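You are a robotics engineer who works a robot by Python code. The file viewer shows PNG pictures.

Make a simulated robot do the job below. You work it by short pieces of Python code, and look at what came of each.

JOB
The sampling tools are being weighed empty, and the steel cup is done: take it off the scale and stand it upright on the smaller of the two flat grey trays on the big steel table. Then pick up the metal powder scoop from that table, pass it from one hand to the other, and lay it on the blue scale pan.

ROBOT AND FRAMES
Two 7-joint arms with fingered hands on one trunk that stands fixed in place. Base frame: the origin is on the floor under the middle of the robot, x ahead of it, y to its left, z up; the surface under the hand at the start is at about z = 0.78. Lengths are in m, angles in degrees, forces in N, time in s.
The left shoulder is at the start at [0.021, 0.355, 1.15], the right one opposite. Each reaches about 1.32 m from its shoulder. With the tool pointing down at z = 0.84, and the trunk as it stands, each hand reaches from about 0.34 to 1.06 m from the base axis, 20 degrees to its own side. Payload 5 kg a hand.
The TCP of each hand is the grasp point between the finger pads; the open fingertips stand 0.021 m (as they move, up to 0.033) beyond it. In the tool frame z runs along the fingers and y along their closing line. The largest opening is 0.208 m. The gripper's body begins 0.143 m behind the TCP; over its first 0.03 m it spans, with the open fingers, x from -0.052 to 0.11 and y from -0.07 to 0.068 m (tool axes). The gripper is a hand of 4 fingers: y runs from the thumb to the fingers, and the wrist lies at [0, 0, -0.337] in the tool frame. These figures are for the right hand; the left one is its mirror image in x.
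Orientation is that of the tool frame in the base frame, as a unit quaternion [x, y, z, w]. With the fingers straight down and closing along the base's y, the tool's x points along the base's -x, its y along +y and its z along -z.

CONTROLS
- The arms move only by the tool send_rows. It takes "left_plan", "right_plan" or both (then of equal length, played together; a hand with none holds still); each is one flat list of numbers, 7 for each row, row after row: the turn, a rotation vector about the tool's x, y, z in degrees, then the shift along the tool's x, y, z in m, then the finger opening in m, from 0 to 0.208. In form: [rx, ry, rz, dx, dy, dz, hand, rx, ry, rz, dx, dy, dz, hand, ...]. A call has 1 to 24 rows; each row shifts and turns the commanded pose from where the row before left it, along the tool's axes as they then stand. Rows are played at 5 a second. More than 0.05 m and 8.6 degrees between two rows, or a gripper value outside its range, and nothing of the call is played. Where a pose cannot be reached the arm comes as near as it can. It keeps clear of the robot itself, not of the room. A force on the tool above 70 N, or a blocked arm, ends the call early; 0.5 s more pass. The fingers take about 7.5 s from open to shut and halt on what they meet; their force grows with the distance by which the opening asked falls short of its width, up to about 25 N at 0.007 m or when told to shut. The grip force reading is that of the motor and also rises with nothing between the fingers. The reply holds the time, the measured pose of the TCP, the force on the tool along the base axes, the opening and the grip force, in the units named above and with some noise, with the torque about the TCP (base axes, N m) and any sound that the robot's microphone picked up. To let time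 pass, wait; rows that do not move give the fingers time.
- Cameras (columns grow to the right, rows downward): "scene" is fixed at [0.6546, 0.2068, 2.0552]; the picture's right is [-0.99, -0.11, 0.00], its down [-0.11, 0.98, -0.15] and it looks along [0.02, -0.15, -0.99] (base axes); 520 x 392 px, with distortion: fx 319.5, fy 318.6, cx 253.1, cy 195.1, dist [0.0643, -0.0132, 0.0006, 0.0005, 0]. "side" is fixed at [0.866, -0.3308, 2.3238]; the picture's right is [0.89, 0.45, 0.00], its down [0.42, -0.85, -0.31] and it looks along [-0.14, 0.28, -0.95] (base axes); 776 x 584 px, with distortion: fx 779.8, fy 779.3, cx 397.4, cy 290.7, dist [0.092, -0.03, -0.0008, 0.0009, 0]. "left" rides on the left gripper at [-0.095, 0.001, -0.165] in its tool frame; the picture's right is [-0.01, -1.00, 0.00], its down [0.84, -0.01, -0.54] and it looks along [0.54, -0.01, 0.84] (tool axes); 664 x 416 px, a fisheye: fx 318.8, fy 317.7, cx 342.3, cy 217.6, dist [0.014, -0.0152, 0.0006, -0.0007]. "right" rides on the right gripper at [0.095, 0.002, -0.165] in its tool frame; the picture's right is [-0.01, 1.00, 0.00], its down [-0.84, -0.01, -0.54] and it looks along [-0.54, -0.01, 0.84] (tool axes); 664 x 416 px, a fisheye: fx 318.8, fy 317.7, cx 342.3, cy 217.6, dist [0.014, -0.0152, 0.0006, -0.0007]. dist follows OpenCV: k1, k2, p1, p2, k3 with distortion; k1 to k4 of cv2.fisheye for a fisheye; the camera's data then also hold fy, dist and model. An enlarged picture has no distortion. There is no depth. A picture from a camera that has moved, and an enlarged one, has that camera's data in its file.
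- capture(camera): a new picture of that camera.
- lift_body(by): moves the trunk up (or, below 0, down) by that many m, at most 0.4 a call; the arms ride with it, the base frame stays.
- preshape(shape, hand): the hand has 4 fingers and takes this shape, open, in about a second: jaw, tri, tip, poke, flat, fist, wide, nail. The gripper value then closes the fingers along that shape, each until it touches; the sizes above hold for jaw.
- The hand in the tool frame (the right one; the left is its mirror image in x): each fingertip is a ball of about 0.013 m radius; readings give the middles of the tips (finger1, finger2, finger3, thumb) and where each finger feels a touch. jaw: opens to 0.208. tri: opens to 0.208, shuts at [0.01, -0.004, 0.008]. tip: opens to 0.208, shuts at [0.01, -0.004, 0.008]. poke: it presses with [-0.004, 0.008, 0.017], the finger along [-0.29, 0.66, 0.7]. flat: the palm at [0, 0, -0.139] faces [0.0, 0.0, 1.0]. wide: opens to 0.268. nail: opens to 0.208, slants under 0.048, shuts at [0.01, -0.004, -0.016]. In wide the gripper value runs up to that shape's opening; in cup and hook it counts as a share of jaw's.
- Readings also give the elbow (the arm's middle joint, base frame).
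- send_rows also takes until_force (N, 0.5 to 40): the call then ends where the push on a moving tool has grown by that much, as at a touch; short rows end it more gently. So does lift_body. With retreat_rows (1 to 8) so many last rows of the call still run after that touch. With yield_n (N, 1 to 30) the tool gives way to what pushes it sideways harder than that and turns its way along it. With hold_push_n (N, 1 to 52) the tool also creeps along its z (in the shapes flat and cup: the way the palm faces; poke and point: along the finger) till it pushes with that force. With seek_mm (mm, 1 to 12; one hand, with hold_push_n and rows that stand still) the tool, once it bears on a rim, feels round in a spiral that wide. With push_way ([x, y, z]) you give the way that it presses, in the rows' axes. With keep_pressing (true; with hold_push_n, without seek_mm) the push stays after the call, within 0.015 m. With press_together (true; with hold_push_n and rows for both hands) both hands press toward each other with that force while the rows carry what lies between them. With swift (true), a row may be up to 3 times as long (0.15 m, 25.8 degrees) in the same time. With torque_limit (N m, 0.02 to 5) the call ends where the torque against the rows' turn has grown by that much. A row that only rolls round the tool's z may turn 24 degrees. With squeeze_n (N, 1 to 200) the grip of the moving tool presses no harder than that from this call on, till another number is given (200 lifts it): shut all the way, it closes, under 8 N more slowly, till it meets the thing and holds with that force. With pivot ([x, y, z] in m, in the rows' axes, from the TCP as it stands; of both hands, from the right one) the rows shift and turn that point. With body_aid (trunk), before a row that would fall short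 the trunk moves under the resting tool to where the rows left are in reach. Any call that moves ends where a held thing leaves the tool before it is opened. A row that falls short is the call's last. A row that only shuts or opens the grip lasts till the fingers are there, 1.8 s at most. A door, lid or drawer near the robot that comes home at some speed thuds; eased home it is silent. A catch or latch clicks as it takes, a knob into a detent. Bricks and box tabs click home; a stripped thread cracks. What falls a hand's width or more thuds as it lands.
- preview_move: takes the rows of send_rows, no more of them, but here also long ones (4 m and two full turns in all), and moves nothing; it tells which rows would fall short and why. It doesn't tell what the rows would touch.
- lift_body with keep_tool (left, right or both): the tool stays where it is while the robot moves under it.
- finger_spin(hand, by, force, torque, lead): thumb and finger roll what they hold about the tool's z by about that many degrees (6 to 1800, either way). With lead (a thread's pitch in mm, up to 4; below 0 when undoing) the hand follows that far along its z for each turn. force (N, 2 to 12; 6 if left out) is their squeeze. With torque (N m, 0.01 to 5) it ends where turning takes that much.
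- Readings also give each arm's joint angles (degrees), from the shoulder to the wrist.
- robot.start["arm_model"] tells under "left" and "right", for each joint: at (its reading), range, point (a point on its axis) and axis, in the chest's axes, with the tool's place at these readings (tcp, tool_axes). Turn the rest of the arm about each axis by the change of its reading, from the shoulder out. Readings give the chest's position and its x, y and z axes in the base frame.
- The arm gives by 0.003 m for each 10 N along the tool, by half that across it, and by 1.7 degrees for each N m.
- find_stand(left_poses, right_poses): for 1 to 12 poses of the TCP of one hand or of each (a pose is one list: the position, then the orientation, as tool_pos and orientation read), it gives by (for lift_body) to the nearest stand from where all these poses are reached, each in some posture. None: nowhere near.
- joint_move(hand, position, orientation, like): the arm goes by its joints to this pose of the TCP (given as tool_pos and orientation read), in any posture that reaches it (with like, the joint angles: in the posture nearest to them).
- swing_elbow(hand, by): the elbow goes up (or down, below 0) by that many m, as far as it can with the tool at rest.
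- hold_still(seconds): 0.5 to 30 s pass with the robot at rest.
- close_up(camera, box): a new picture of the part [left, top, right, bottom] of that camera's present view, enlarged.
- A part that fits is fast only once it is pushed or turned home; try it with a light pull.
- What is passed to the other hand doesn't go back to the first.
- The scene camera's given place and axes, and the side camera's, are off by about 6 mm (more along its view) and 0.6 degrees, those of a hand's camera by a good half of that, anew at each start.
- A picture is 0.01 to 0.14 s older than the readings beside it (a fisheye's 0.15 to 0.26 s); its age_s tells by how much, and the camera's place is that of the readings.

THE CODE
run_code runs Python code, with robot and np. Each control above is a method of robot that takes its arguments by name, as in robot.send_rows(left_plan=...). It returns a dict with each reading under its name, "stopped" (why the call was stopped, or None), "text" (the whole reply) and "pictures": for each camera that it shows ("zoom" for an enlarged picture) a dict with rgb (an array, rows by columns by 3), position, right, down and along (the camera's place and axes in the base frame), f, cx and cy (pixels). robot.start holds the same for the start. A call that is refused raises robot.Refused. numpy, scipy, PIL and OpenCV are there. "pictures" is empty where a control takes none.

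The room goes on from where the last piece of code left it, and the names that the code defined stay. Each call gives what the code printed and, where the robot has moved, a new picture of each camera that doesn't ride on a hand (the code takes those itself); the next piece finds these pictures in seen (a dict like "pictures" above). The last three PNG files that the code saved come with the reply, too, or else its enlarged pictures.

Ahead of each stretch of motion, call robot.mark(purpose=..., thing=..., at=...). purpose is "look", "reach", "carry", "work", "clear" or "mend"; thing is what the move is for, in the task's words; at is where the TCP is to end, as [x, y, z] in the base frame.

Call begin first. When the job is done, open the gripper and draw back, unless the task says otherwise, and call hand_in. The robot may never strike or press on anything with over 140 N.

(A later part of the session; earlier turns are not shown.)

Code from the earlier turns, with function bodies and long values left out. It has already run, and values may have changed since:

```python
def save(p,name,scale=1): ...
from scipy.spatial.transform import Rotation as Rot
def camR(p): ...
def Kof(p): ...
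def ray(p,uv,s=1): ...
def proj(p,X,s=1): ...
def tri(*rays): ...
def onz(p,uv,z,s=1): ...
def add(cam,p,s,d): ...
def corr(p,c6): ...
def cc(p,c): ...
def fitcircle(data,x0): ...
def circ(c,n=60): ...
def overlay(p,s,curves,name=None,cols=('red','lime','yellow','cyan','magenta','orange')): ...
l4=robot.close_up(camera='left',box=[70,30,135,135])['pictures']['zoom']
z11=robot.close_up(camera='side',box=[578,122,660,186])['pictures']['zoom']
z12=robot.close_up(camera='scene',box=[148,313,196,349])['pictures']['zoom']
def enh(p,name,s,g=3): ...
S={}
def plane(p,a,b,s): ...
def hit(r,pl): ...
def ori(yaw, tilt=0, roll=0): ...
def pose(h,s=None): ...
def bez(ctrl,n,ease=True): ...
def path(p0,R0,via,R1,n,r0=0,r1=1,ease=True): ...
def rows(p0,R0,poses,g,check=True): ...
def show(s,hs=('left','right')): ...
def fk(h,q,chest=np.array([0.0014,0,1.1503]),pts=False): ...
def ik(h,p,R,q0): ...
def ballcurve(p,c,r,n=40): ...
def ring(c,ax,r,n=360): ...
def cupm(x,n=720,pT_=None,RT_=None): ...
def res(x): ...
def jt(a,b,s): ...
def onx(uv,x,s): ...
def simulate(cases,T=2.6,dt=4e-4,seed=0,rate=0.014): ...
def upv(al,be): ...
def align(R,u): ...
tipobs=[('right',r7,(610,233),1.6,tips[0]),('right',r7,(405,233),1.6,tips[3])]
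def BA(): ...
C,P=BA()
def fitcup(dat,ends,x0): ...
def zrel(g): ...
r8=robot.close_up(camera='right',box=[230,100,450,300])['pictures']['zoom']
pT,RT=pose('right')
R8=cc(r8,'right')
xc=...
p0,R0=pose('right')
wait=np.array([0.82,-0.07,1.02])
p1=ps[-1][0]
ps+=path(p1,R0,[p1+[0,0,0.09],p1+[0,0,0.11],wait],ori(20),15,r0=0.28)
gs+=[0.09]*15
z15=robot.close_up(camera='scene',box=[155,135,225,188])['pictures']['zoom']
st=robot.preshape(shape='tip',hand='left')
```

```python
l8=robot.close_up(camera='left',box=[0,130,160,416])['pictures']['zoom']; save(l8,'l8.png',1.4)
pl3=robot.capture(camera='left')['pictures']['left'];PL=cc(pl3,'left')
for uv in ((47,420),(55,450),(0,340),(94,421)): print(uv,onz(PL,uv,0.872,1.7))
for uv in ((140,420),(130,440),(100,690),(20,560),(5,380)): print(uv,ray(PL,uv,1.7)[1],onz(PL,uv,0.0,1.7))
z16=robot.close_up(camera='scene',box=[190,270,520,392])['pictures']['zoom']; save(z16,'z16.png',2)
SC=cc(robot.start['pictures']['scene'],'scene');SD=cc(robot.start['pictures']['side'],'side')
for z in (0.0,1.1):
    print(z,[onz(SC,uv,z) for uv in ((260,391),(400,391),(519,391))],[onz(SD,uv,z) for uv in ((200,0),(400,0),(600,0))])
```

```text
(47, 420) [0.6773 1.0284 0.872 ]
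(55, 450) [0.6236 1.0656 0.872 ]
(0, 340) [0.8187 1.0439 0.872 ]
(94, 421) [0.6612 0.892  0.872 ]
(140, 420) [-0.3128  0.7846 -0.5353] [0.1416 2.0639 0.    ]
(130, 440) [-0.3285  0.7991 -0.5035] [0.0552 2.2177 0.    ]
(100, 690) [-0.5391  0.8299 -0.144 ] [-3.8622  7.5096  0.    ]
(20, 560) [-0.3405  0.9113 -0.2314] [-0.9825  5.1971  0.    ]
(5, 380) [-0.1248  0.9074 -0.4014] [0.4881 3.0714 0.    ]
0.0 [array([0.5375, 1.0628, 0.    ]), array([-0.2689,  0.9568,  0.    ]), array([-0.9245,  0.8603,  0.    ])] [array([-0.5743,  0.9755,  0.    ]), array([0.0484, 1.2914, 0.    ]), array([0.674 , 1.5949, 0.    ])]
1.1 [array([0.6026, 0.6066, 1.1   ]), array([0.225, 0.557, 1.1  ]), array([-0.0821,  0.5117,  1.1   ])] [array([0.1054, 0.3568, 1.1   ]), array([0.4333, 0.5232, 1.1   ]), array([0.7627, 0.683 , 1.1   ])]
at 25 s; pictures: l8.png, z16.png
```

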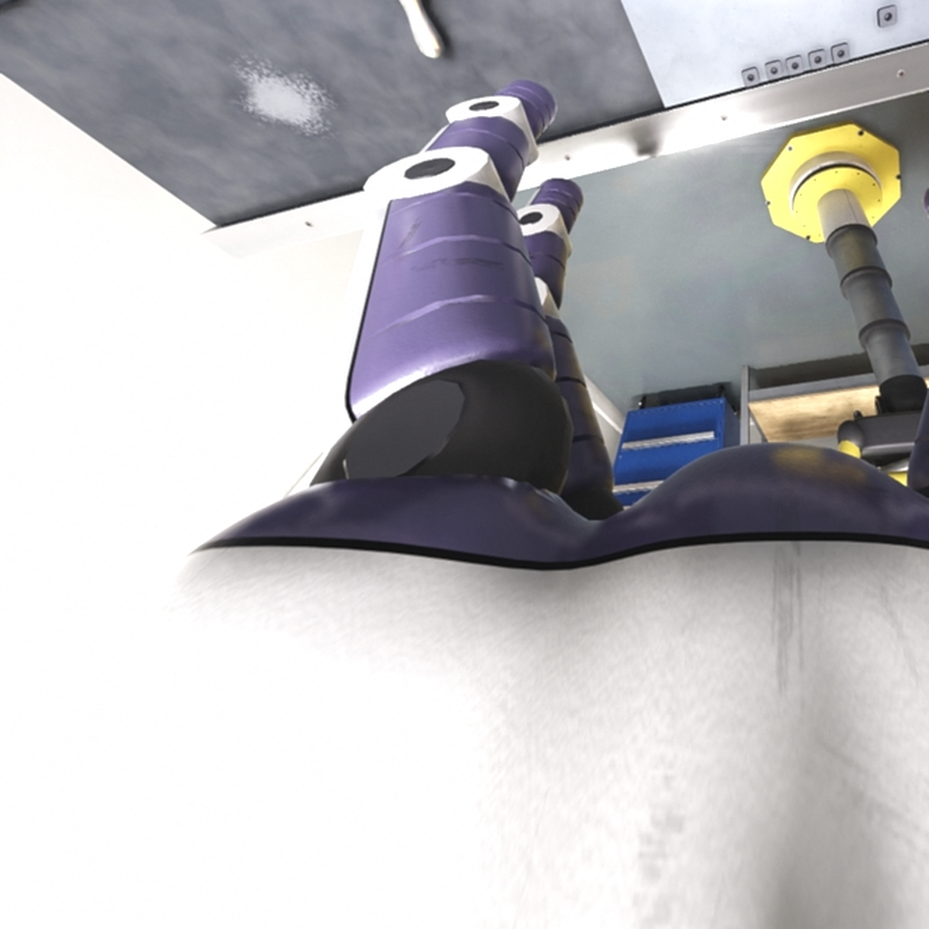

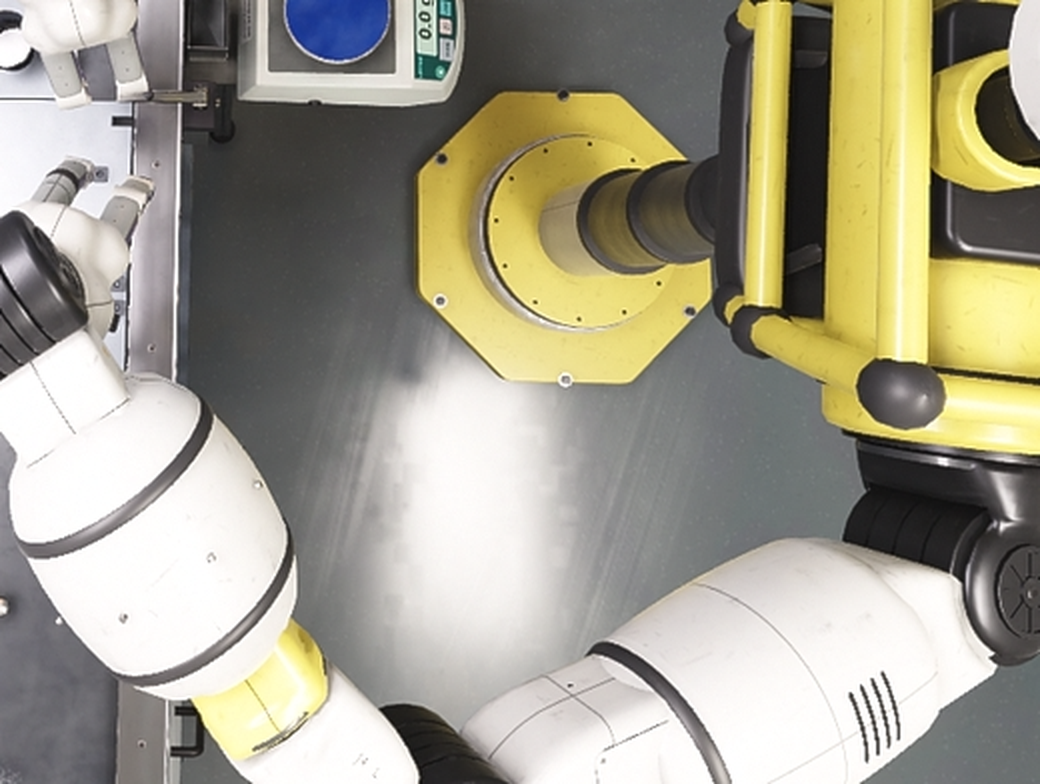

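```python
L8=cc(l8,'left');print([onz(L8,uv,0,1.4) for uv in ((590,378),(618,407))], onz(SD,(566,10),0))
L4,Z11,Z12=cc(l4,'left'),cc(z11,'side'),cc(z12,'scene')
for k,(a,b,c) in {'c1':((764,683),(402,485),(651,300)),'c2':((546,696),(554,247),(565,573)),'ball':((772,897),(196,212),(890,511)),'tip':((425,205),(1003,660),(103,305))}.items():
    S[k],e=tri(ray(L4,a,1.5),ray(Z11,b,1.5),ray(Z12,c,2)); print(k,S[k],e)
PIN=np.array([0.029,0,0.008])
syaw=-7.5; sa=Rot.from_euler('z',syaw,degrees=True).apply([1,0,0])
pin=S['ball']+sa*0.012
Rp=ori(syaw,50); tp=pin-Rp.apply(PIN); print('pinch',pin,'tcp',tp)
hy=-90; ha=Rot.from_euler('z',hy,degrees=True).apply([1,0,0])
hR=np.array([0.82,0.10,0.955]); RhR=ori(hy+180)
hpin=hR+[0,0,-0.008]-ha*(0.036+0.035); RhL=ori(hy,50); hL=hpin-RhL.apply(PIN)
pL=[(tp+[0,0,0.06],Rp),(tp,Rp),(tp+[0,0,0.07],Rp),(hL,RhL),(hL,RhL),(hL+[0,0.1,0.05],RhL),(hL+[0,0.1,0.05],RhL)]
w=pose('right')
pR=[w,w,w,(hR+ha*0.1,RhR),(hR,RhR),(hR,RhR),(np.array([0.552,-0.17,0.903]),RhR)]
print(robot.preview_move(left_plan=rows(*pose('left'),pL,0.02,False),right_plan=rows(*w,pR,0.06,False))['text'])
for h,pp in (('left',pL),('right',pR)):
    q=np.array(st[h+'_joint angles']);a0=pose(h)
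    for p,R in pp:
        for pi,Ri in path(*a0,[p],R,6): q,a,b=ik(h,pi,Ri,q)
        a0=(p,R);J=fk(h,q,pts=True)[2];print(h,q.round(),round(a,1),'elbow',J[3],'wrist',J[5])
```

```text
[array([-1.3078,  1.6598,  0.    ]), array([-1.7171,  1.6194,  0.    ])] [0.5845 1.5074 0.    ]
c1 [0.9    0.5309 0.8671] [0.0004, 0.0005, 0.0001]
c2 [0.905  0.5702 0.8807] [0.0004, 0.0006, 0.0002]
ball [0.8556 0.558  0.8698] [0.0002, 0.0005, 0.0003]
tip [0.9904 0.5431 0.8666] [0.0005, 0.0018, 0.0014]
pinch [0.8675 0.5564 0.8698] tcp [0.8799 0.5548 0.8972]
every row is in reach
left fingertips at the last pose, as now bent (base frame): [[0.937, 0.234, 1.04], [0.937, 0.272, 0.996], [0.703, 0.272, 0.996], [0.703, 0.234, 1.04]]
right fingertips at the last pose, as now bent (base frame): [[0.493, -0.198, 0.896], [0.494, -0.14, 0.896], [0.609, -0.14, 0.896], [0.608, -0.199, 0.896]]
left [  90.   72.  -87.  107. -117.   50.  -53.] 0.0 elbow [0.2175 0.8272 1.1509] wrist [0.6238 0.5885 1.1739]
left [  85.   72.  -89.  106. -122.   45.  -49.] 0.0 elbow [0.2173 0.8271 1.1356] wrist [0.6238 0.5885 1.1139]
left [  90.   72.  -86.  106. -116.   50.  -53.] 0.0 elbow [0.2179 0.8271 1.1533] wrist [0.6238 0.5885 1.1839]
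left [  83.   41.  -73.   79.  -57.   71. -147.] 0.0 elbow [0.4266 0.6638 1.1083] wrist [0.82   0.4168 1.1912]
left [  83.   41.  -73.   79.  -57.   71. -147.] 0.0 elbow [0.4266 0.6638 1.1083] wrist [0.82   0.4168 1.1912]
left [  85.   46.  -71.   76.  -54.   79. -151.] 0.0 elbow [0.3992 0.6988 1.1298] wrist [0.82   0.5168 1.2412]
left [  85.   46.  -71.   76.  -54.   79. -151.] 0.0 elbow [0.3992 0.6988 1.1298] wrist [0.82   0.5168 1.2412]
right [106.  11. -92.  63. 103. -97. -57.] 0.0 elbow [ 0.5103 -0.4176  1.2854] wrist [ 0.8202 -0.0687  1.3552]
right [106.  11. -92.  63. 103. -97. -57.] 0.0 elbow [ 0.5103 -0.4176  1.2854] wrist [ 0.8202 -0.0687  1.3552]
right [106.  11. -92.  63. 103. -97. -57.] 0.0 elbow [ 0.5103 -0.4176  1.2854] wrist [ 0.8202 -0.0687  1.3552]
right [ 100.    5.  -91.   60.   99.  -95. -125.] 0.0 elbow [ 0.524  -0.3641  1.2424] wrist [0.8199 0.     1.2921]
right [ 100.   -7.  -91.   46.   99.  -96. -126.] 0.0 elbow [ 0.5145 -0.2559  1.2402] wrist [0.8199 0.1    1.2921]
right [ 100.   -7.  -91.   46.   99.  -96. -126.] 0.0 elbow [ 0.5145 -0.2559  1.2402] wrist [0.8199 0.1    1.2921]
right [100.  37. -90. 118. 100. -91. -99.] 0.0 elbow [ 0.446  -0.6296  1.2251] wrist [ 0.552  -0.17    1.2401]
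at 25 s; pictures: scene, side
```

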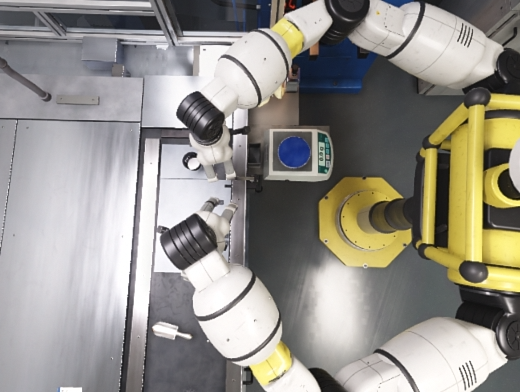

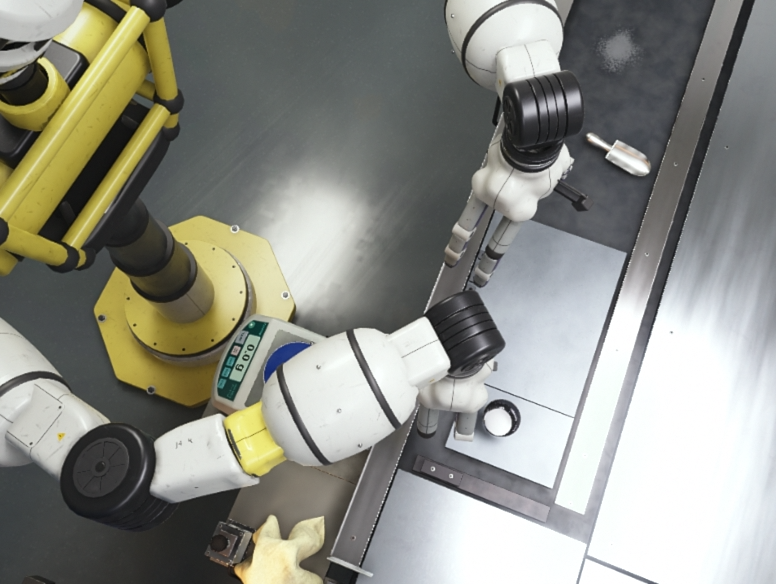

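```python
robot.mark(purpose='reach',thing='metal powder scoop',at=[float(v) for v in tp])
st=robot.preshape(shape='jaw',hand='left')
p0,R0=pose('left')
pre=tp+[0,0,0.04]-sa*0.008
ps=path(p0,R0,[np.array([0.82,0.48,1.09]),pre+[-0.02,0,0.08],pre],Rp,23,r1=0.9); ps.append(ps[-1])
st=robot.send_rows(left_plan=rows(p0,R0,ps,np.maximum(0.07,np.linspace(0.195,0.06,24)))); show(st,['left'])
l9=robot.close_up(camera='left',box=[220,90,460,330])['pictures']['zoom']
pT,RT=pose('left');L9=cc(l9,'left');tips=pT+RT.apply(st['left_fingertips'])
overlay(L9,1.7,[np.array(list(S.values())),ballcurve(L9,S['ball'],0.011),np.vstack([ballcurve(L9,t,0.013) for t in tips])],'o1.png')
pl4=robot.capture(camera='left')['pictures']['left'];overlay(cc(pl4,'left'),2,[np.array(list(P.values()))],'o2.png')
```

```text
t 31.0 stopped None
left {'tool_pos': [0.8722, 0.5564, 0.9357], 'orientation': [0.059, 0.905, -0.026, 0.42], 'force': [0.5, 0.0, -0.4], 'moment': [-0.03, 0.01, -0.05], 'grip_width': 0.0693, 'finger_force': 0.1, 'shape': 'jaw', 'fingertips': [[-0.029, 0.047, 0.0079], [0.0292, 0.0472, 0.0081], [0.0297, -0.0474, 0.0073], [-0.0291, -0.0482, 0.0082]], 'joint angles': [89.1, 72.3, -88.3, 107.4, -118.5, 48.2, -51.6], 'elbow': [0.2105, 0.8289, 1.1461]}
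chest position [0.0016, 0.0001, 1.1503]
at 31 s; pictures: scene, side, o1.png, o2.png
```

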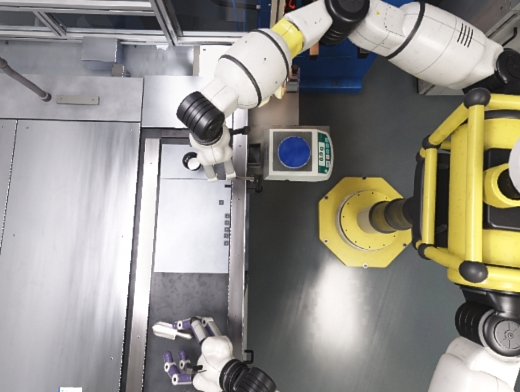

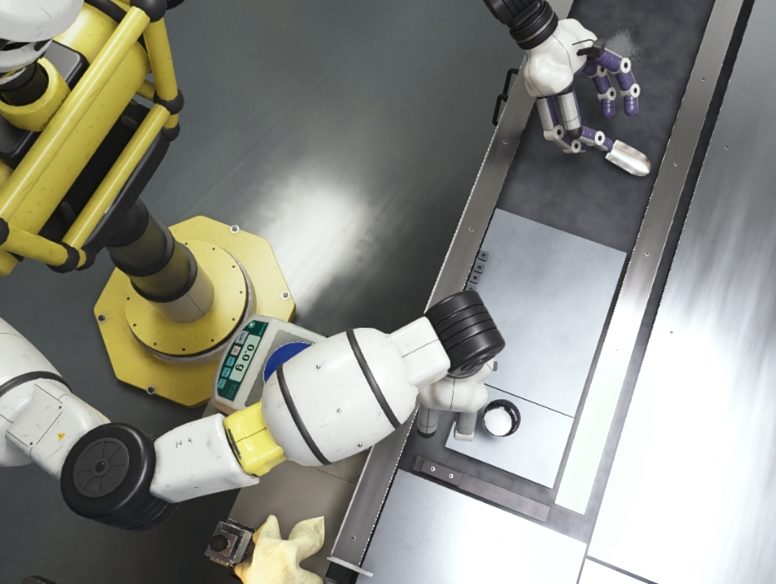

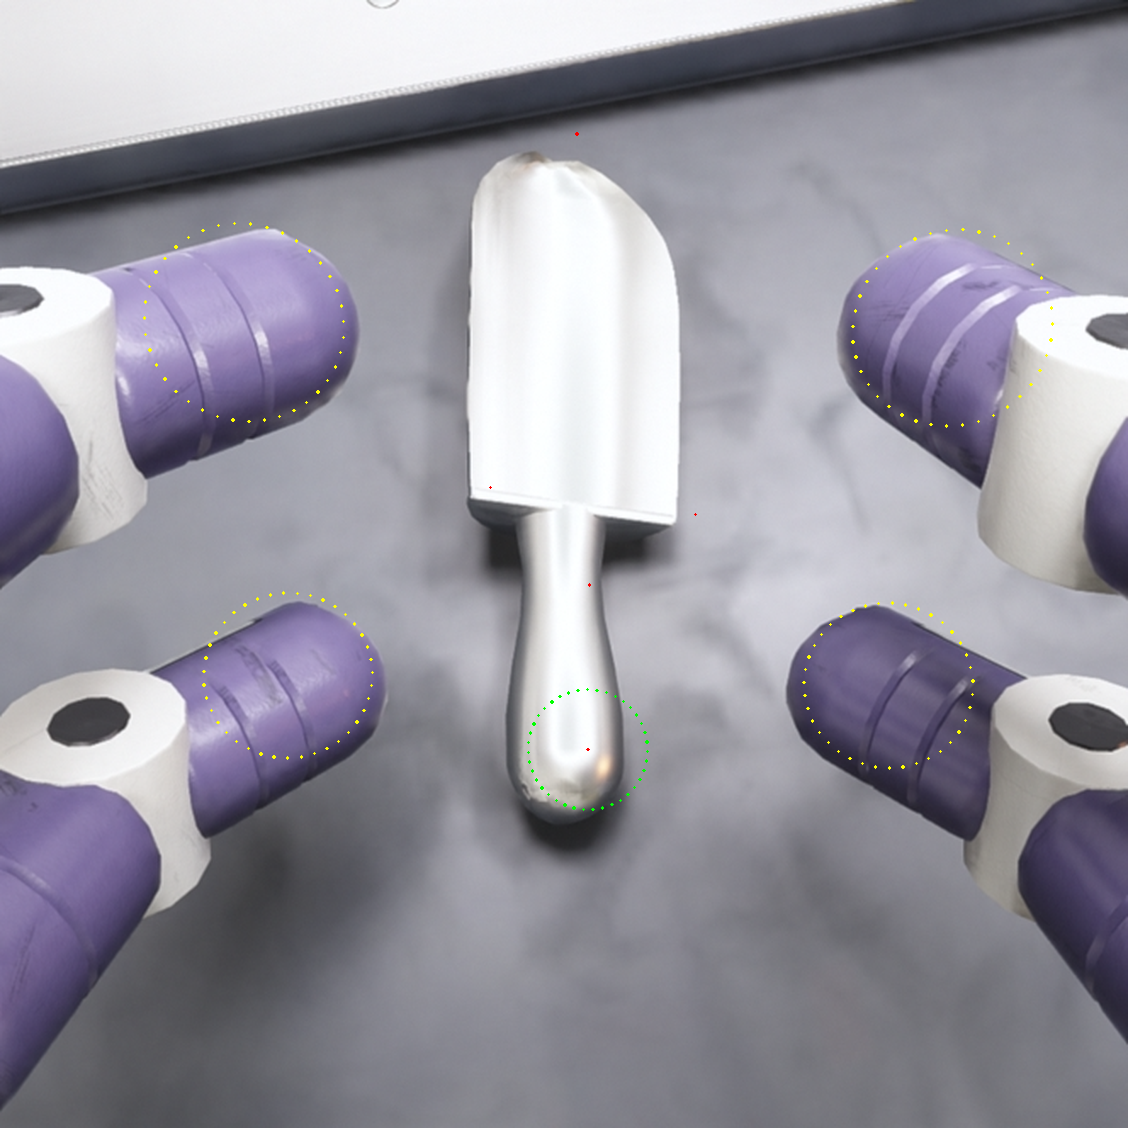

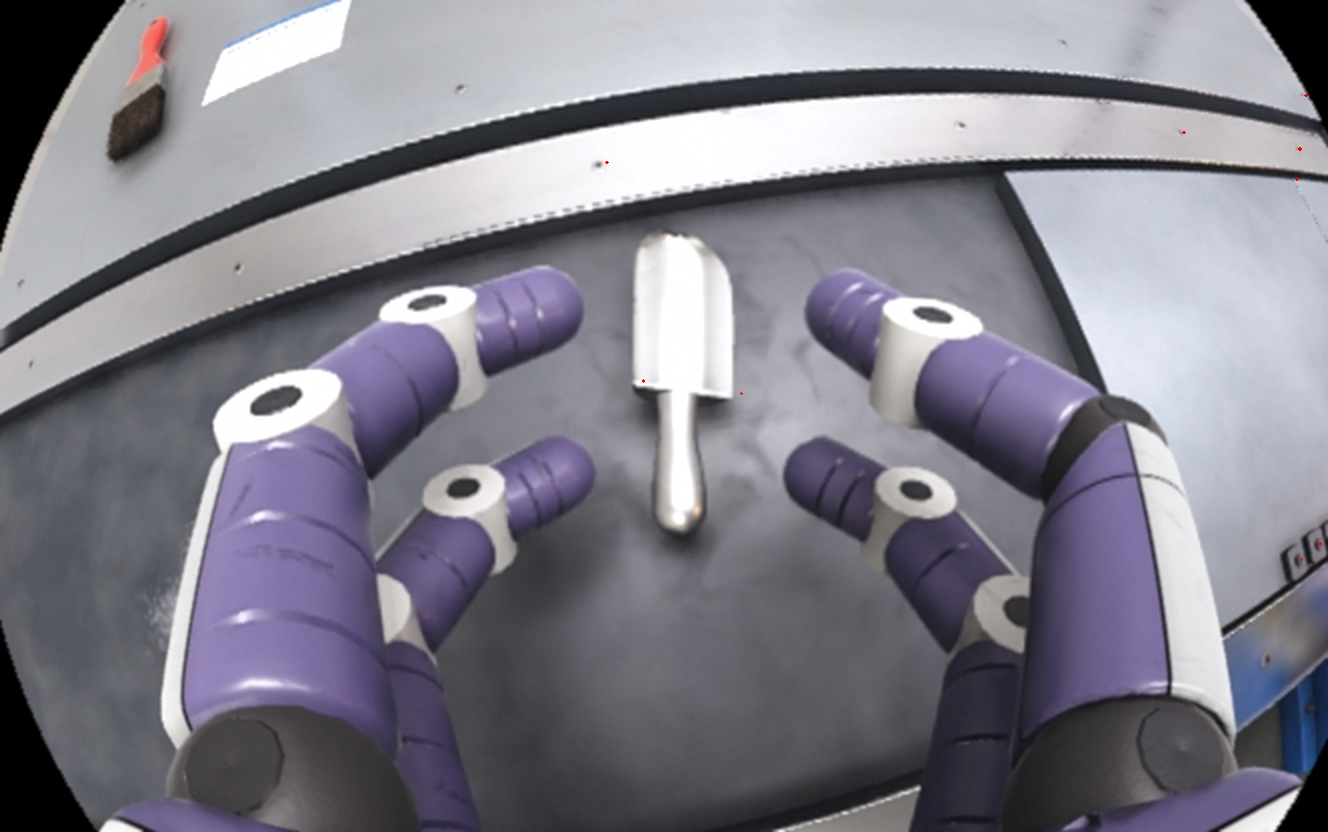

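```python
z17=robot.close_up(camera='side',box=[530,55,665,185])['pictures']['zoom']
Z17=cc(z17,'side')
overlay(Z17,1.7,[np.array(list(S.values())),ballcurve(Z17,S['ball'],0.011),np.vstack([ballcurve(Z17,t,0.013) for t in tips])],'o1.png')
l10=robot.close_up(camera='left',box=[180,60,500,340])['pictures']['zoom'];save(l10,'l10.png',1.8)
```

```text
at 31 s; pictures: o1.png, l10.png
```

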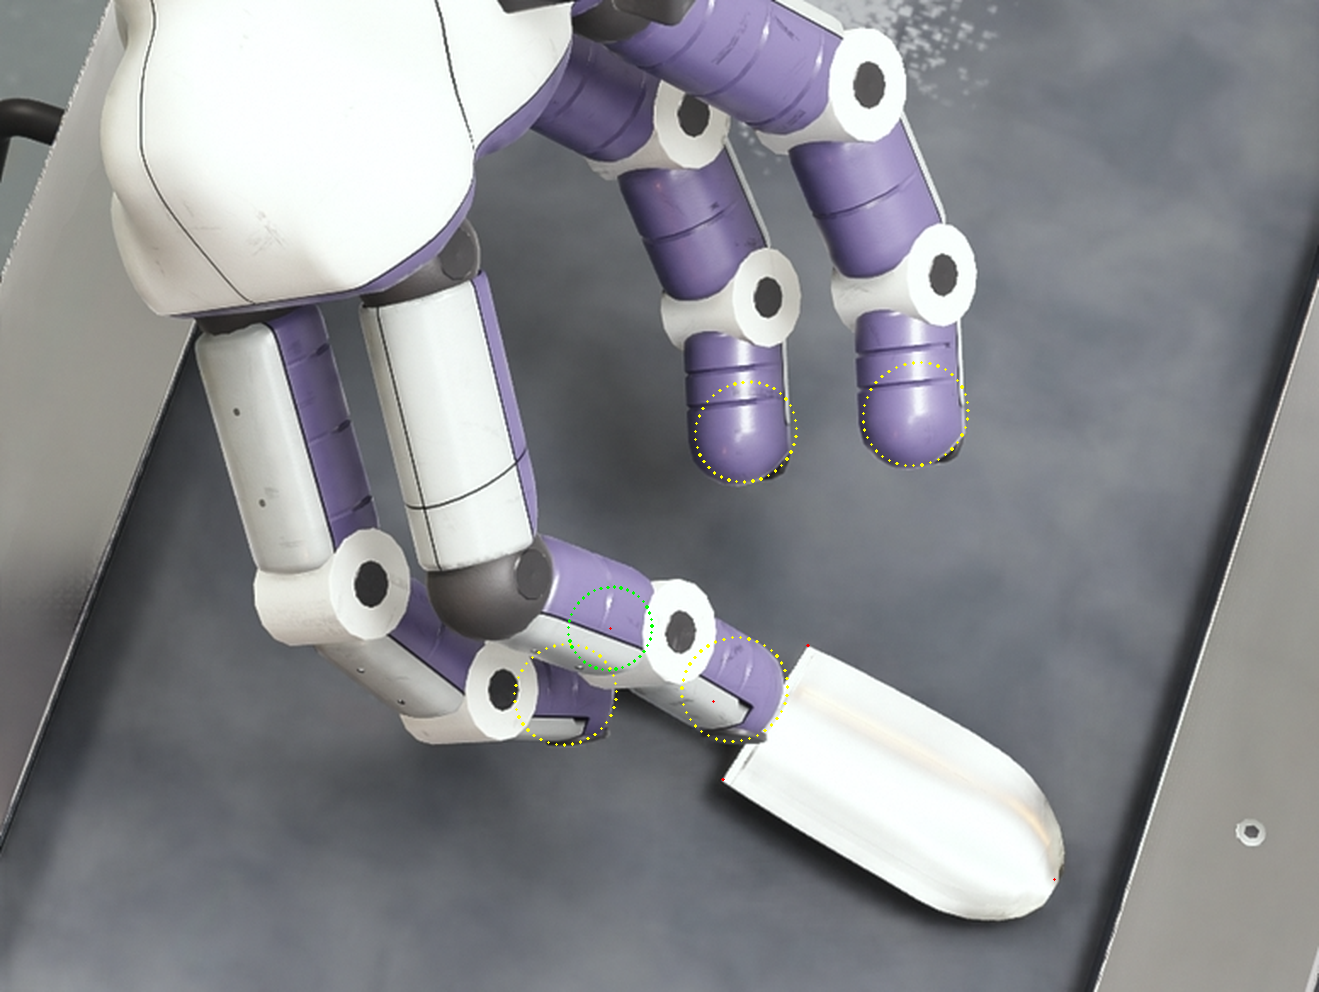

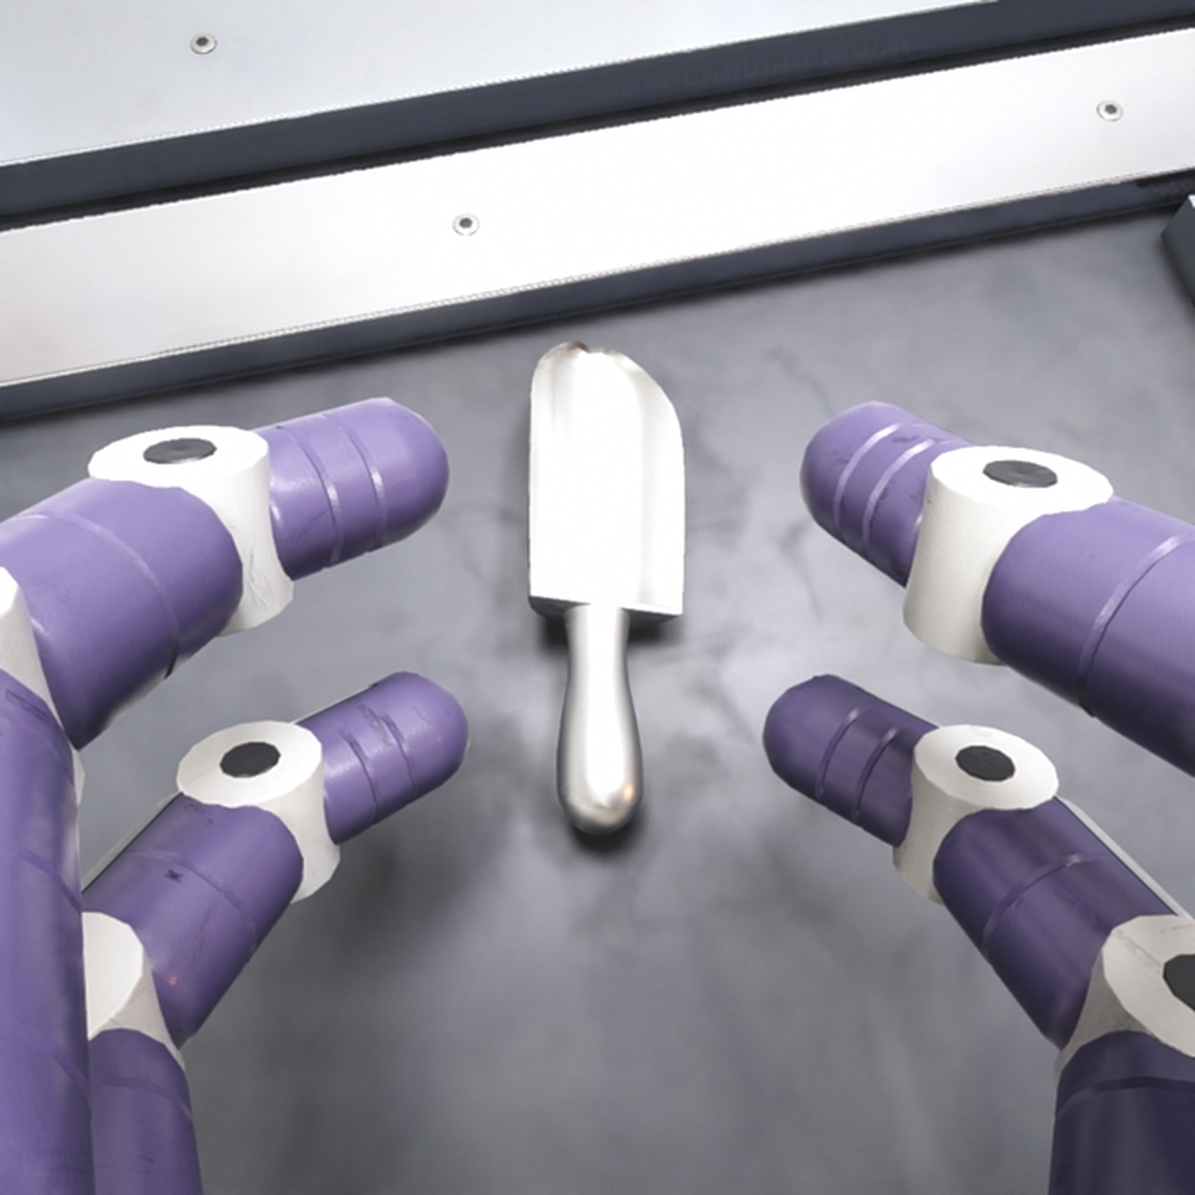

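```python
add('left',l9,1.7,{'c2':(469,496),'c1':(675,523),'ball':(565,765)})
add('left',l10,1.8,{'scrS':(465,223),'h1':(180,450),'h2':(250,760),'h3':(985,763),'h4':(1020,474)})
add('side',z17,1.7,{'h1':(943,274),'h2':(768,297),'h3':(503,691),'h4':(680,631)})
add('side',z11,1.5,{'ball':(196,212)});add('scene',z12,2,{'ball':(890,511)});add('left',l4,1.5,{'ball':(772,897)})
# middles of the finger pairs
tipobs+=[('left',l9,(598,331),1.7,(tips[0]+tips[3])/2),('left',l9,(586,686),1.7,(tips[1]+tips[2])/2)]
C,P=BA()
for n in ('trayA','trayC','c1','c2','ball','scrS'): print(n,P[n])
for n in ('h1','h2','h3','h4'): print(n,RT.inv().apply(P[n]-pT))
L10=cc(l10,'left')
a=onz(L10,(0,386),P['scrS'][2],1.8);b=onz(L10,(1150,175),P['scrS'][2],1.8);n=np.cross(b-a,[0,0,1]);print(hit(ray(L10,(0,419),1.8),(a,n)),hit(ray(L10,(600,306),1.8),(a,n)))
```

```text
tip [0.6033 0.4447 0.0601]
tip [-0.4985 -0.3412 -0.1177]
tip [-0.1095 -0.0103  0.0094]
tip [ 0.0734 -0.1315  0.0138]
cost 24.527284402237495 [ 0.2755  0.0485  0.0747 -0.0011 -0.003 ]
scene [-0.2625 -0.4969 -0.0184] [-0.004  -0.005  -0.0145]
side [-0.2213 -0.246  -0.0795] [-0.0038 -0.0015  0.0002]
left [0.1488 0.1978 0.2515] [-0.0014 -0.0012 -0.0009]
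right [-0.1895  0.224  -0.0512] [ 0.0008 -0.0013 -0.0015]
left [0.808 0.567 1.114] [-0.0095  0.0944  0.1197] [ 0.0005 -0.0001  0.0001]
left [0.881 0.205 1.266] [ 0.0664  0.0005 -0.0004] [-0.0007  0.     -0.0001]
right [ 0.459 -0.134  1.149] [-0.0518 -0.0095  0.0074] [-0.0001  0.0003 -0.0001]
right [ 0.482 -0.335  1.284] [-0.0655  0.0678 -0.0162] [0.0003 0.0005 0.0001]
right [ 0.807 -0.074  1.044] [-0.0165 -0.0261  0.0128] [-0.0007 -0.0008 -0.0001]
right [ 0.828 -0.053  1.086] [ 0.0538  0.0641 -0.0342] [ 0.0005 -0.0004  0.    ]
trayA [ 1.0637 -0.1264  0.8674]
trayC [ 0.8478 -0.0125  0.8683]
c1 [0.9006 0.5332 0.8634]
c2 [0.9058 0.573  0.877 ]
ball [0.8553 0.5611 0.8643]
scrS [1.0329 0.58   0.867 ]
h1 [-0.043   0.0663 -0.0201]
h2 [ 0.0154  0.0664 -0.0205]
h3 [ 0.0178 -0.0698 -0.0175]
h4 [-0.042  -0.0597 -0.0247]
[0.991  0.7262 0.8525] [1.0091 0.5428 0.8532]
at 31 s; pictures: none, as the robot has not moved
```

```python
p0,R0=pose('left')
pin=P['ball']+sa*0.010; pin[2]=0.865; tp=pin-Rp.apply(PIN)
robot.mark(purpose='reach',thing='metal powder scoop',at=[float(v) for v in tp])
ps=path(p0,R0,[tp+[0,0,0.022],tp+[0,0,0.005]],Rp,8,ease=False)
gs=list(np.linspace(0.066,0.038,8))
for dz in (0.0032,0.0016,0.0002,-0.0012,-0.0025): ps.append((tp+[0,0,dz],Rp)); gs.append(0.038)
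ps.append((ps[-1][0]+[0,0,0.0012],Rp)); gs.append(0.038)
st=robot.send_rows(left_plan=rows(p0,R0,ps,gs),until_force=2.0,retreat_rows=1); print(st['text'])
pT,RT=pose('left');tips=pT+RT.apply(st['left_fingertips']);print(tips)
l11=robot.close_up(camera='left',box=[220,90,460,330])['pictures']['zoom'];L11=cc(l11,'left')
overlay(L11,1.5,[np.array([P['c1'],P['c2']]),ballcurve(L11,P['ball'],0.011),np.vstack([ballcurve(L11,t,0.013) for t in tips])],'o1.png')
```

```text
time_s: 34.6
left_tool_pos: [0.8786, 0.5577, 0.8951]
left_orientation: [0.058, 0.904, -0.029, 0.423]
left_force: [-0.2, -1.0, -1.3]
left_moment: [0.04, 0.04, 0.02]
left_grip_width: 0.0397
left_finger_force: 0.1
left_shape: jaw
left_fingertips: [[-0.0289, 0.0319, 0.0077], [0.0293, 0.0327, 0.0085], [0.0287, -0.0315, 0.0077], [-0.0285, -0.032, 0.0078]]
left_joint angles: [87.0, 72.0, -90.8, 106.5, -122.2, 43.8, -49.0]
left_elbow: [0.2122, 0.8287, 1.1403]
right_tool_pos: [0.8201, -0.0686, 1.0183]
right_orientation: [-0.175, 0.985, 0.0, 0.0]
right_force: [0.4, 0.2, -0.5]
right_moment: [0.02, 0.03, -0.01]
right_grip_width: 0.0899
right_finger_force: 0.2
right_shape: jaw
right_fingertips: [[0.0289, 0.0582, 0.0073], [-0.0288, 0.0577, 0.0084], [-0.0286, -0.0572, 0.0084], [0.0302, -0.0565, 0.0081]]
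right_joint angles: [105.8, 11.2, -92.2, 63.5, 103.3, -97.5, -57.2]
right_elbow: [0.5108, -0.4172, 1.2846]
left joints allow a turn about the tool's z of: [130.0, -230.0]
a touch in row 13; it went on from row 14
trunk travel left (down, up): [-0.528, 0.093]
chest position: [0.0016, 0.0, 1.1501]
chest axes: [[1.0, 0.0, -0.0027], [0.0, 1.0, 0.0], [0.0027, 0.0, 1.0]]
[[0.907  0.5862 0.9123]
 [0.8707 0.5916 0.867 ]
 [0.8621 0.528  0.8682]
 [0.8985 0.5229 0.9121]]
at 35 s; pictures: scene, side, o1.png
```

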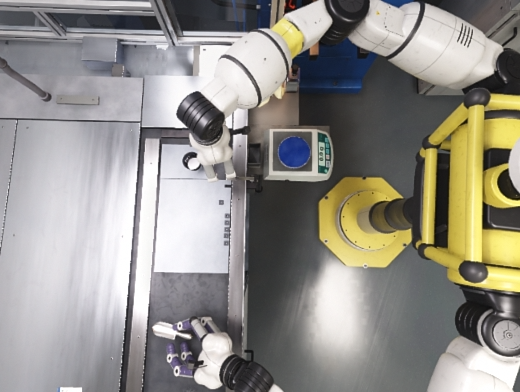

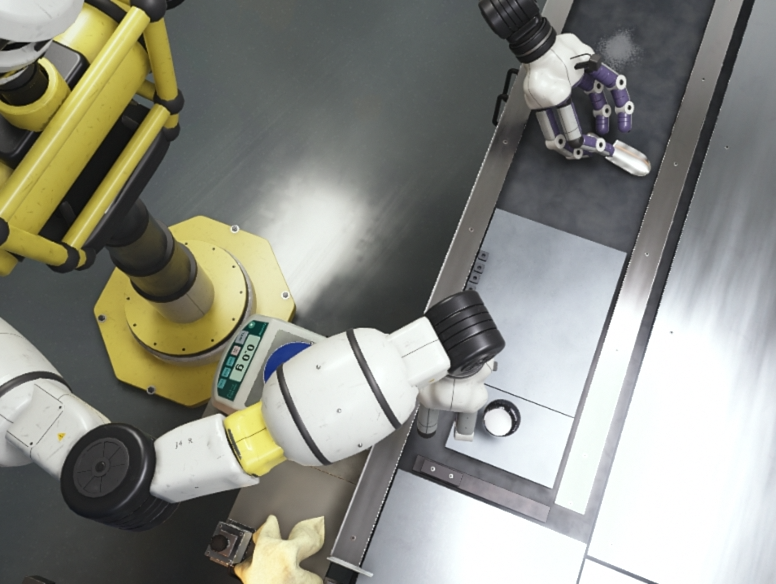

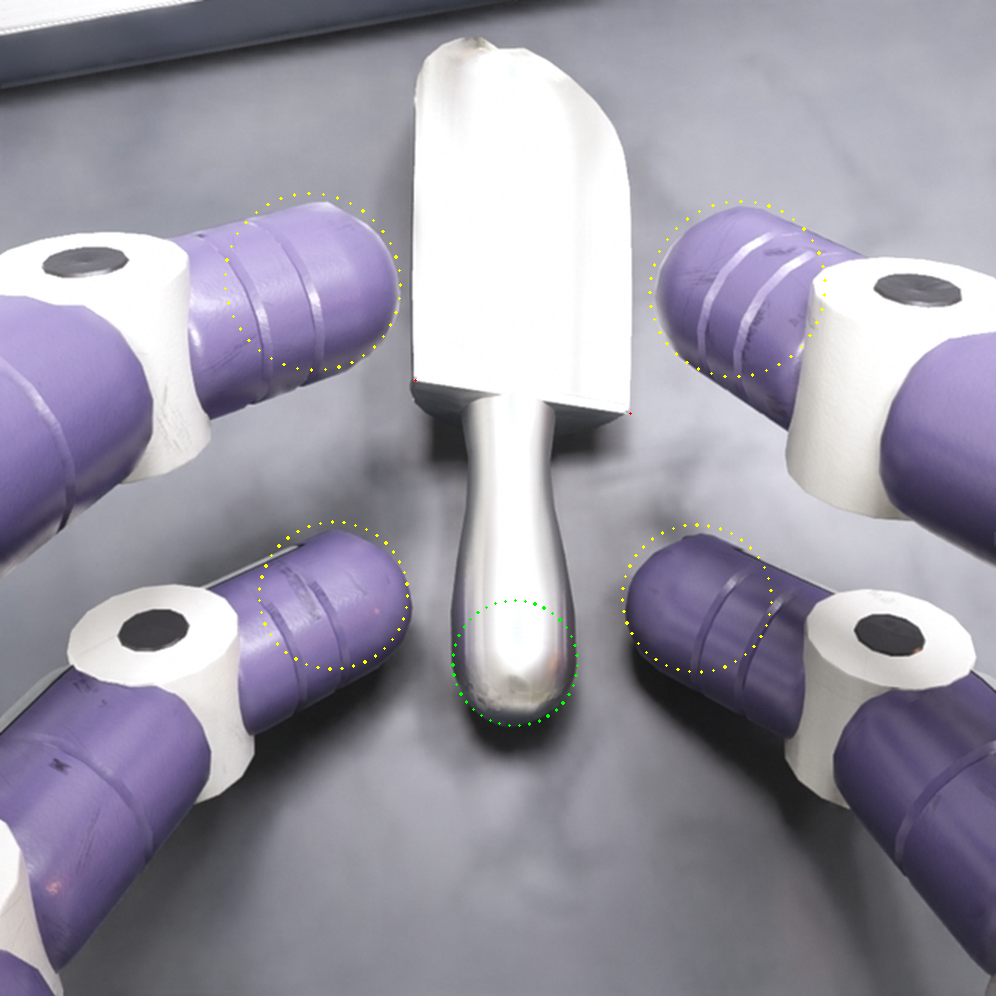

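```python
p0,R0=pose('left')
ps=[(p0+[0,0,-0.001],R0)]*2
st=robot.send_rows(left_plan=rows(p0,R0,ps,0.0),squeeze_n=16); show(st,['left'])
pT,RT=pose('left');tips=pT+RT.apply(st['left_fingertips']);print(tips)
def normals(h):
    pT,RT=pose(h)
    for t,c in zip(st[h+'_fingertips'],st.get(h+'_touch') or [None]*4):
        print(None if c is None else (np.array(c),'from tip, base axes',RT.apply(np.subtract(c,t))))
normals('left')
l12=robot.close_up(camera='left',box=[220,90,460,330])['pictures']['zoom'];L12=cc(l12,'left')
overlay(L12,1.5,[np.array([P['c1'],P['c2']]),ballcurve(L12,P['ball'],0.011),np.vstack([ballcurve(L12,t,0.013) for t in tips])],'o1.png')
```

```text
t 35.5 stopped None
left {'tool_pos': [0.8779, 0.5591, 0.893], 'orientation': [0.058, 0.904, -0.029, 0.423], 'force': [0.4, 0.7, -0.3], 'moment': [0.02, 0.03, -0.01], 'grip_width': 0.0236, 'finger_force': 0.1, 'shape': 'jaw', 'fingertips': [[-0.029, 0.0227, 0.0079], [0.0303, 0.0233, 0.0073], [0.029, -0.0243, 0.0078], [-0.0284, -0.0244, 0.0078]], 'touch': [None, [0.0338, 0.0158, 0.015], None, None], 'joint angles': [86.9, 72.0, -90.8, 106.5, -122.3, 43.7, -48.9], 'elbow': [0.2122, 0.8287, 1.1403]}
chest position [0.0016, 0.0, 1.1501]
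[[0.9053 0.5785 0.9101]
 [0.8672 0.5839 0.865 ]
 [0.8623 0.5365 0.8658]
 [0.8987 0.5318 0.9099]]
None
(array([0.0338, 0.0158, 0.015 ]), 'from tip, base axes', array([ 0.0027, -0.0079, -0.0076]))
None
None
at 36 s; pictures: scene, side, o1.png
```

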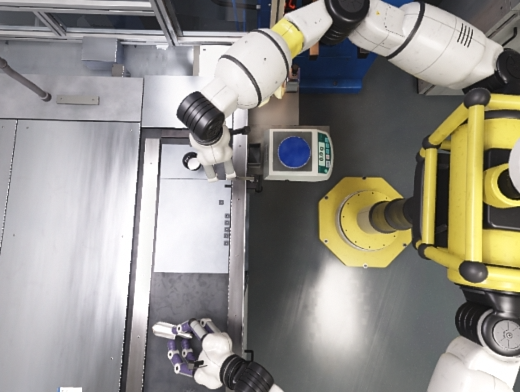

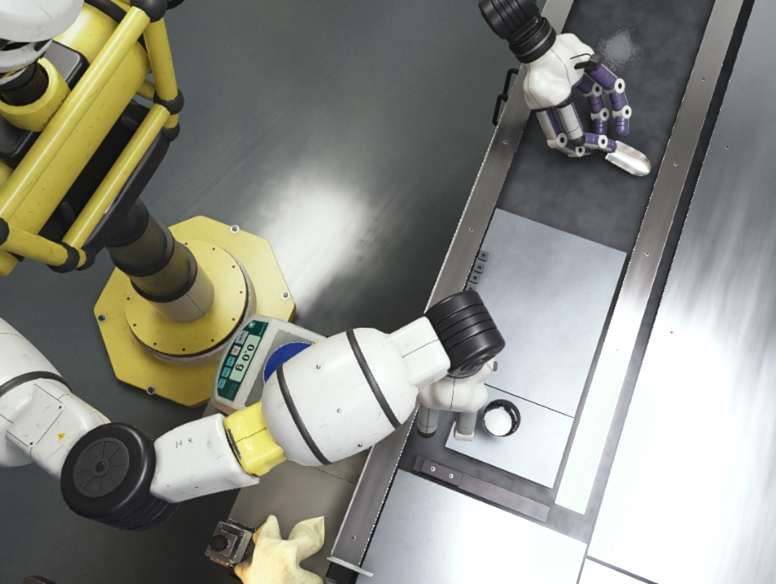

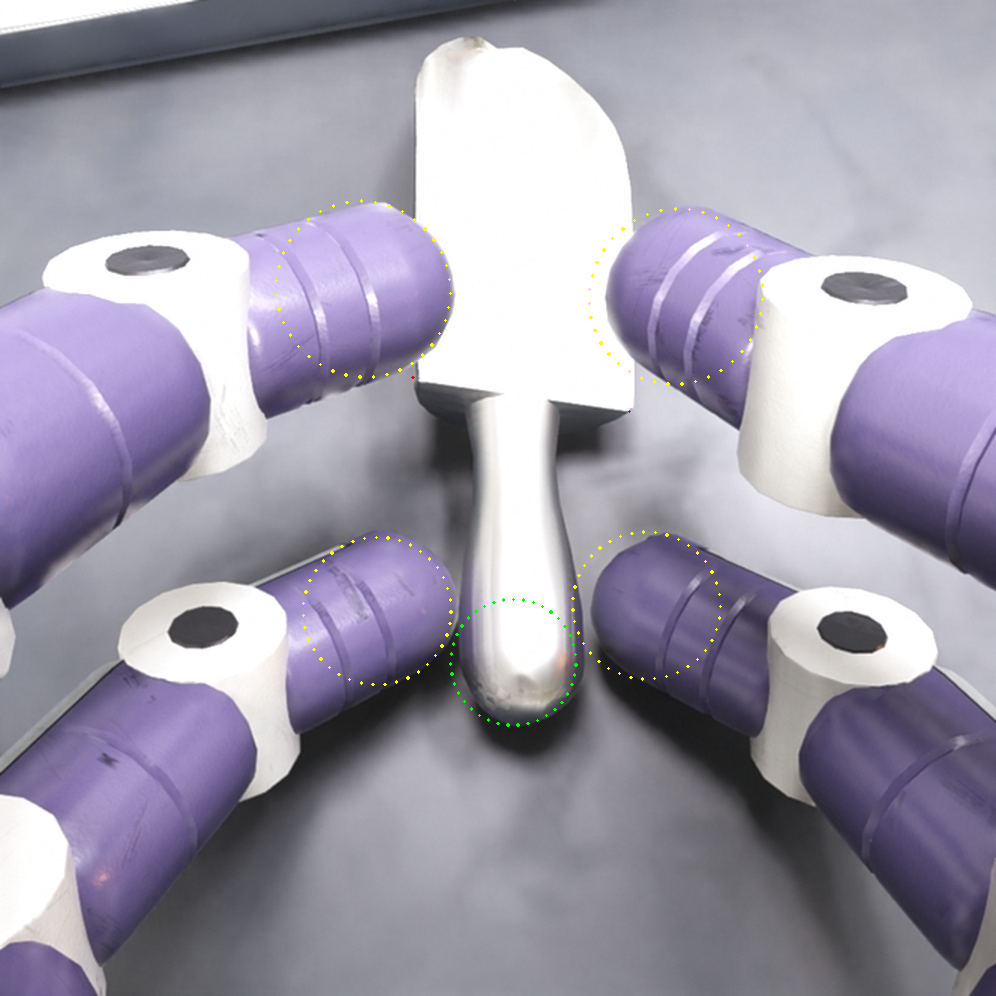

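```python
st=robot.send_rows(left_plan=[0,0,0,0,0,0,0.0]); show(st,['left'])
pT,RT=pose('left');tips=pT+RT.apply(st['left_fingertips']);print(tips);normals('left')
l12=robot.close_up(camera='left',box=[220,90,460,330])['pictures']['zoom'];L12=cc(l12,'left')
overlay(L12,1.5,[np.array([P['c1'],P['c2']]),ballcurve(L12,P['ball'],0.011),np.vstack([ballcurve(L12,t,0.013) for t in tips])],'o1.png')
z18=robot.close_up(camera='side',box=[550,90,665,185])['pictures']['zoom'];save(z18,'z18.png',1.3)
```

```text
t 37.0 stopped None
left {'tool_pos': [0.8777, 0.5592, 0.8932], 'orientation': [0.058, 0.904, -0.029, 0.423], 'force': [-0.6, -0.1, 0.8], 'mean force': [-0.2, 0.62, 0.42], 'moment': [0.01, 0.02, 0.01], 'grip_width': 0.0045, 'finger_force': 3.6, 'shape': 'jaw', 'fingertips': [[-0.0289, 0.0102, 0.0089], [0.0292, 0.0209, 0.0088], [0.0283, -0.0238, 0.0081], [-0.0288, -0.0119, 0.0078]], 'touch': [None, [0.0313, 0.0117, 0.0087], [0.0315, -0.0141, 0.0099], None], 'joint angles': [86.9, 72.0, -90.8, 106.5, -122.3, 43.7, -48.9], 'elbow': [0.2122, 0.8287, 1.1403]}
chest position [0.0015, 0.0, 1.1501]
[[0.9042 0.5661 0.9097]
 [0.8685 0.5814 0.8651]
 [0.8628 0.5371 0.8664]
 [0.9004 0.5443 0.9104]]
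None
(array([0.0313, 0.0117, 0.0087]), 'from tip, base axes', array([-0.0026, -0.0089, -0.0015]))
(array([ 0.0315, -0.0141,  0.0099]), 'from tip, base axes', array([ 0.0006,  0.0097, -0.0036]))
None
at 37 s; pictures: scene, side, o1.png, z18.png
```

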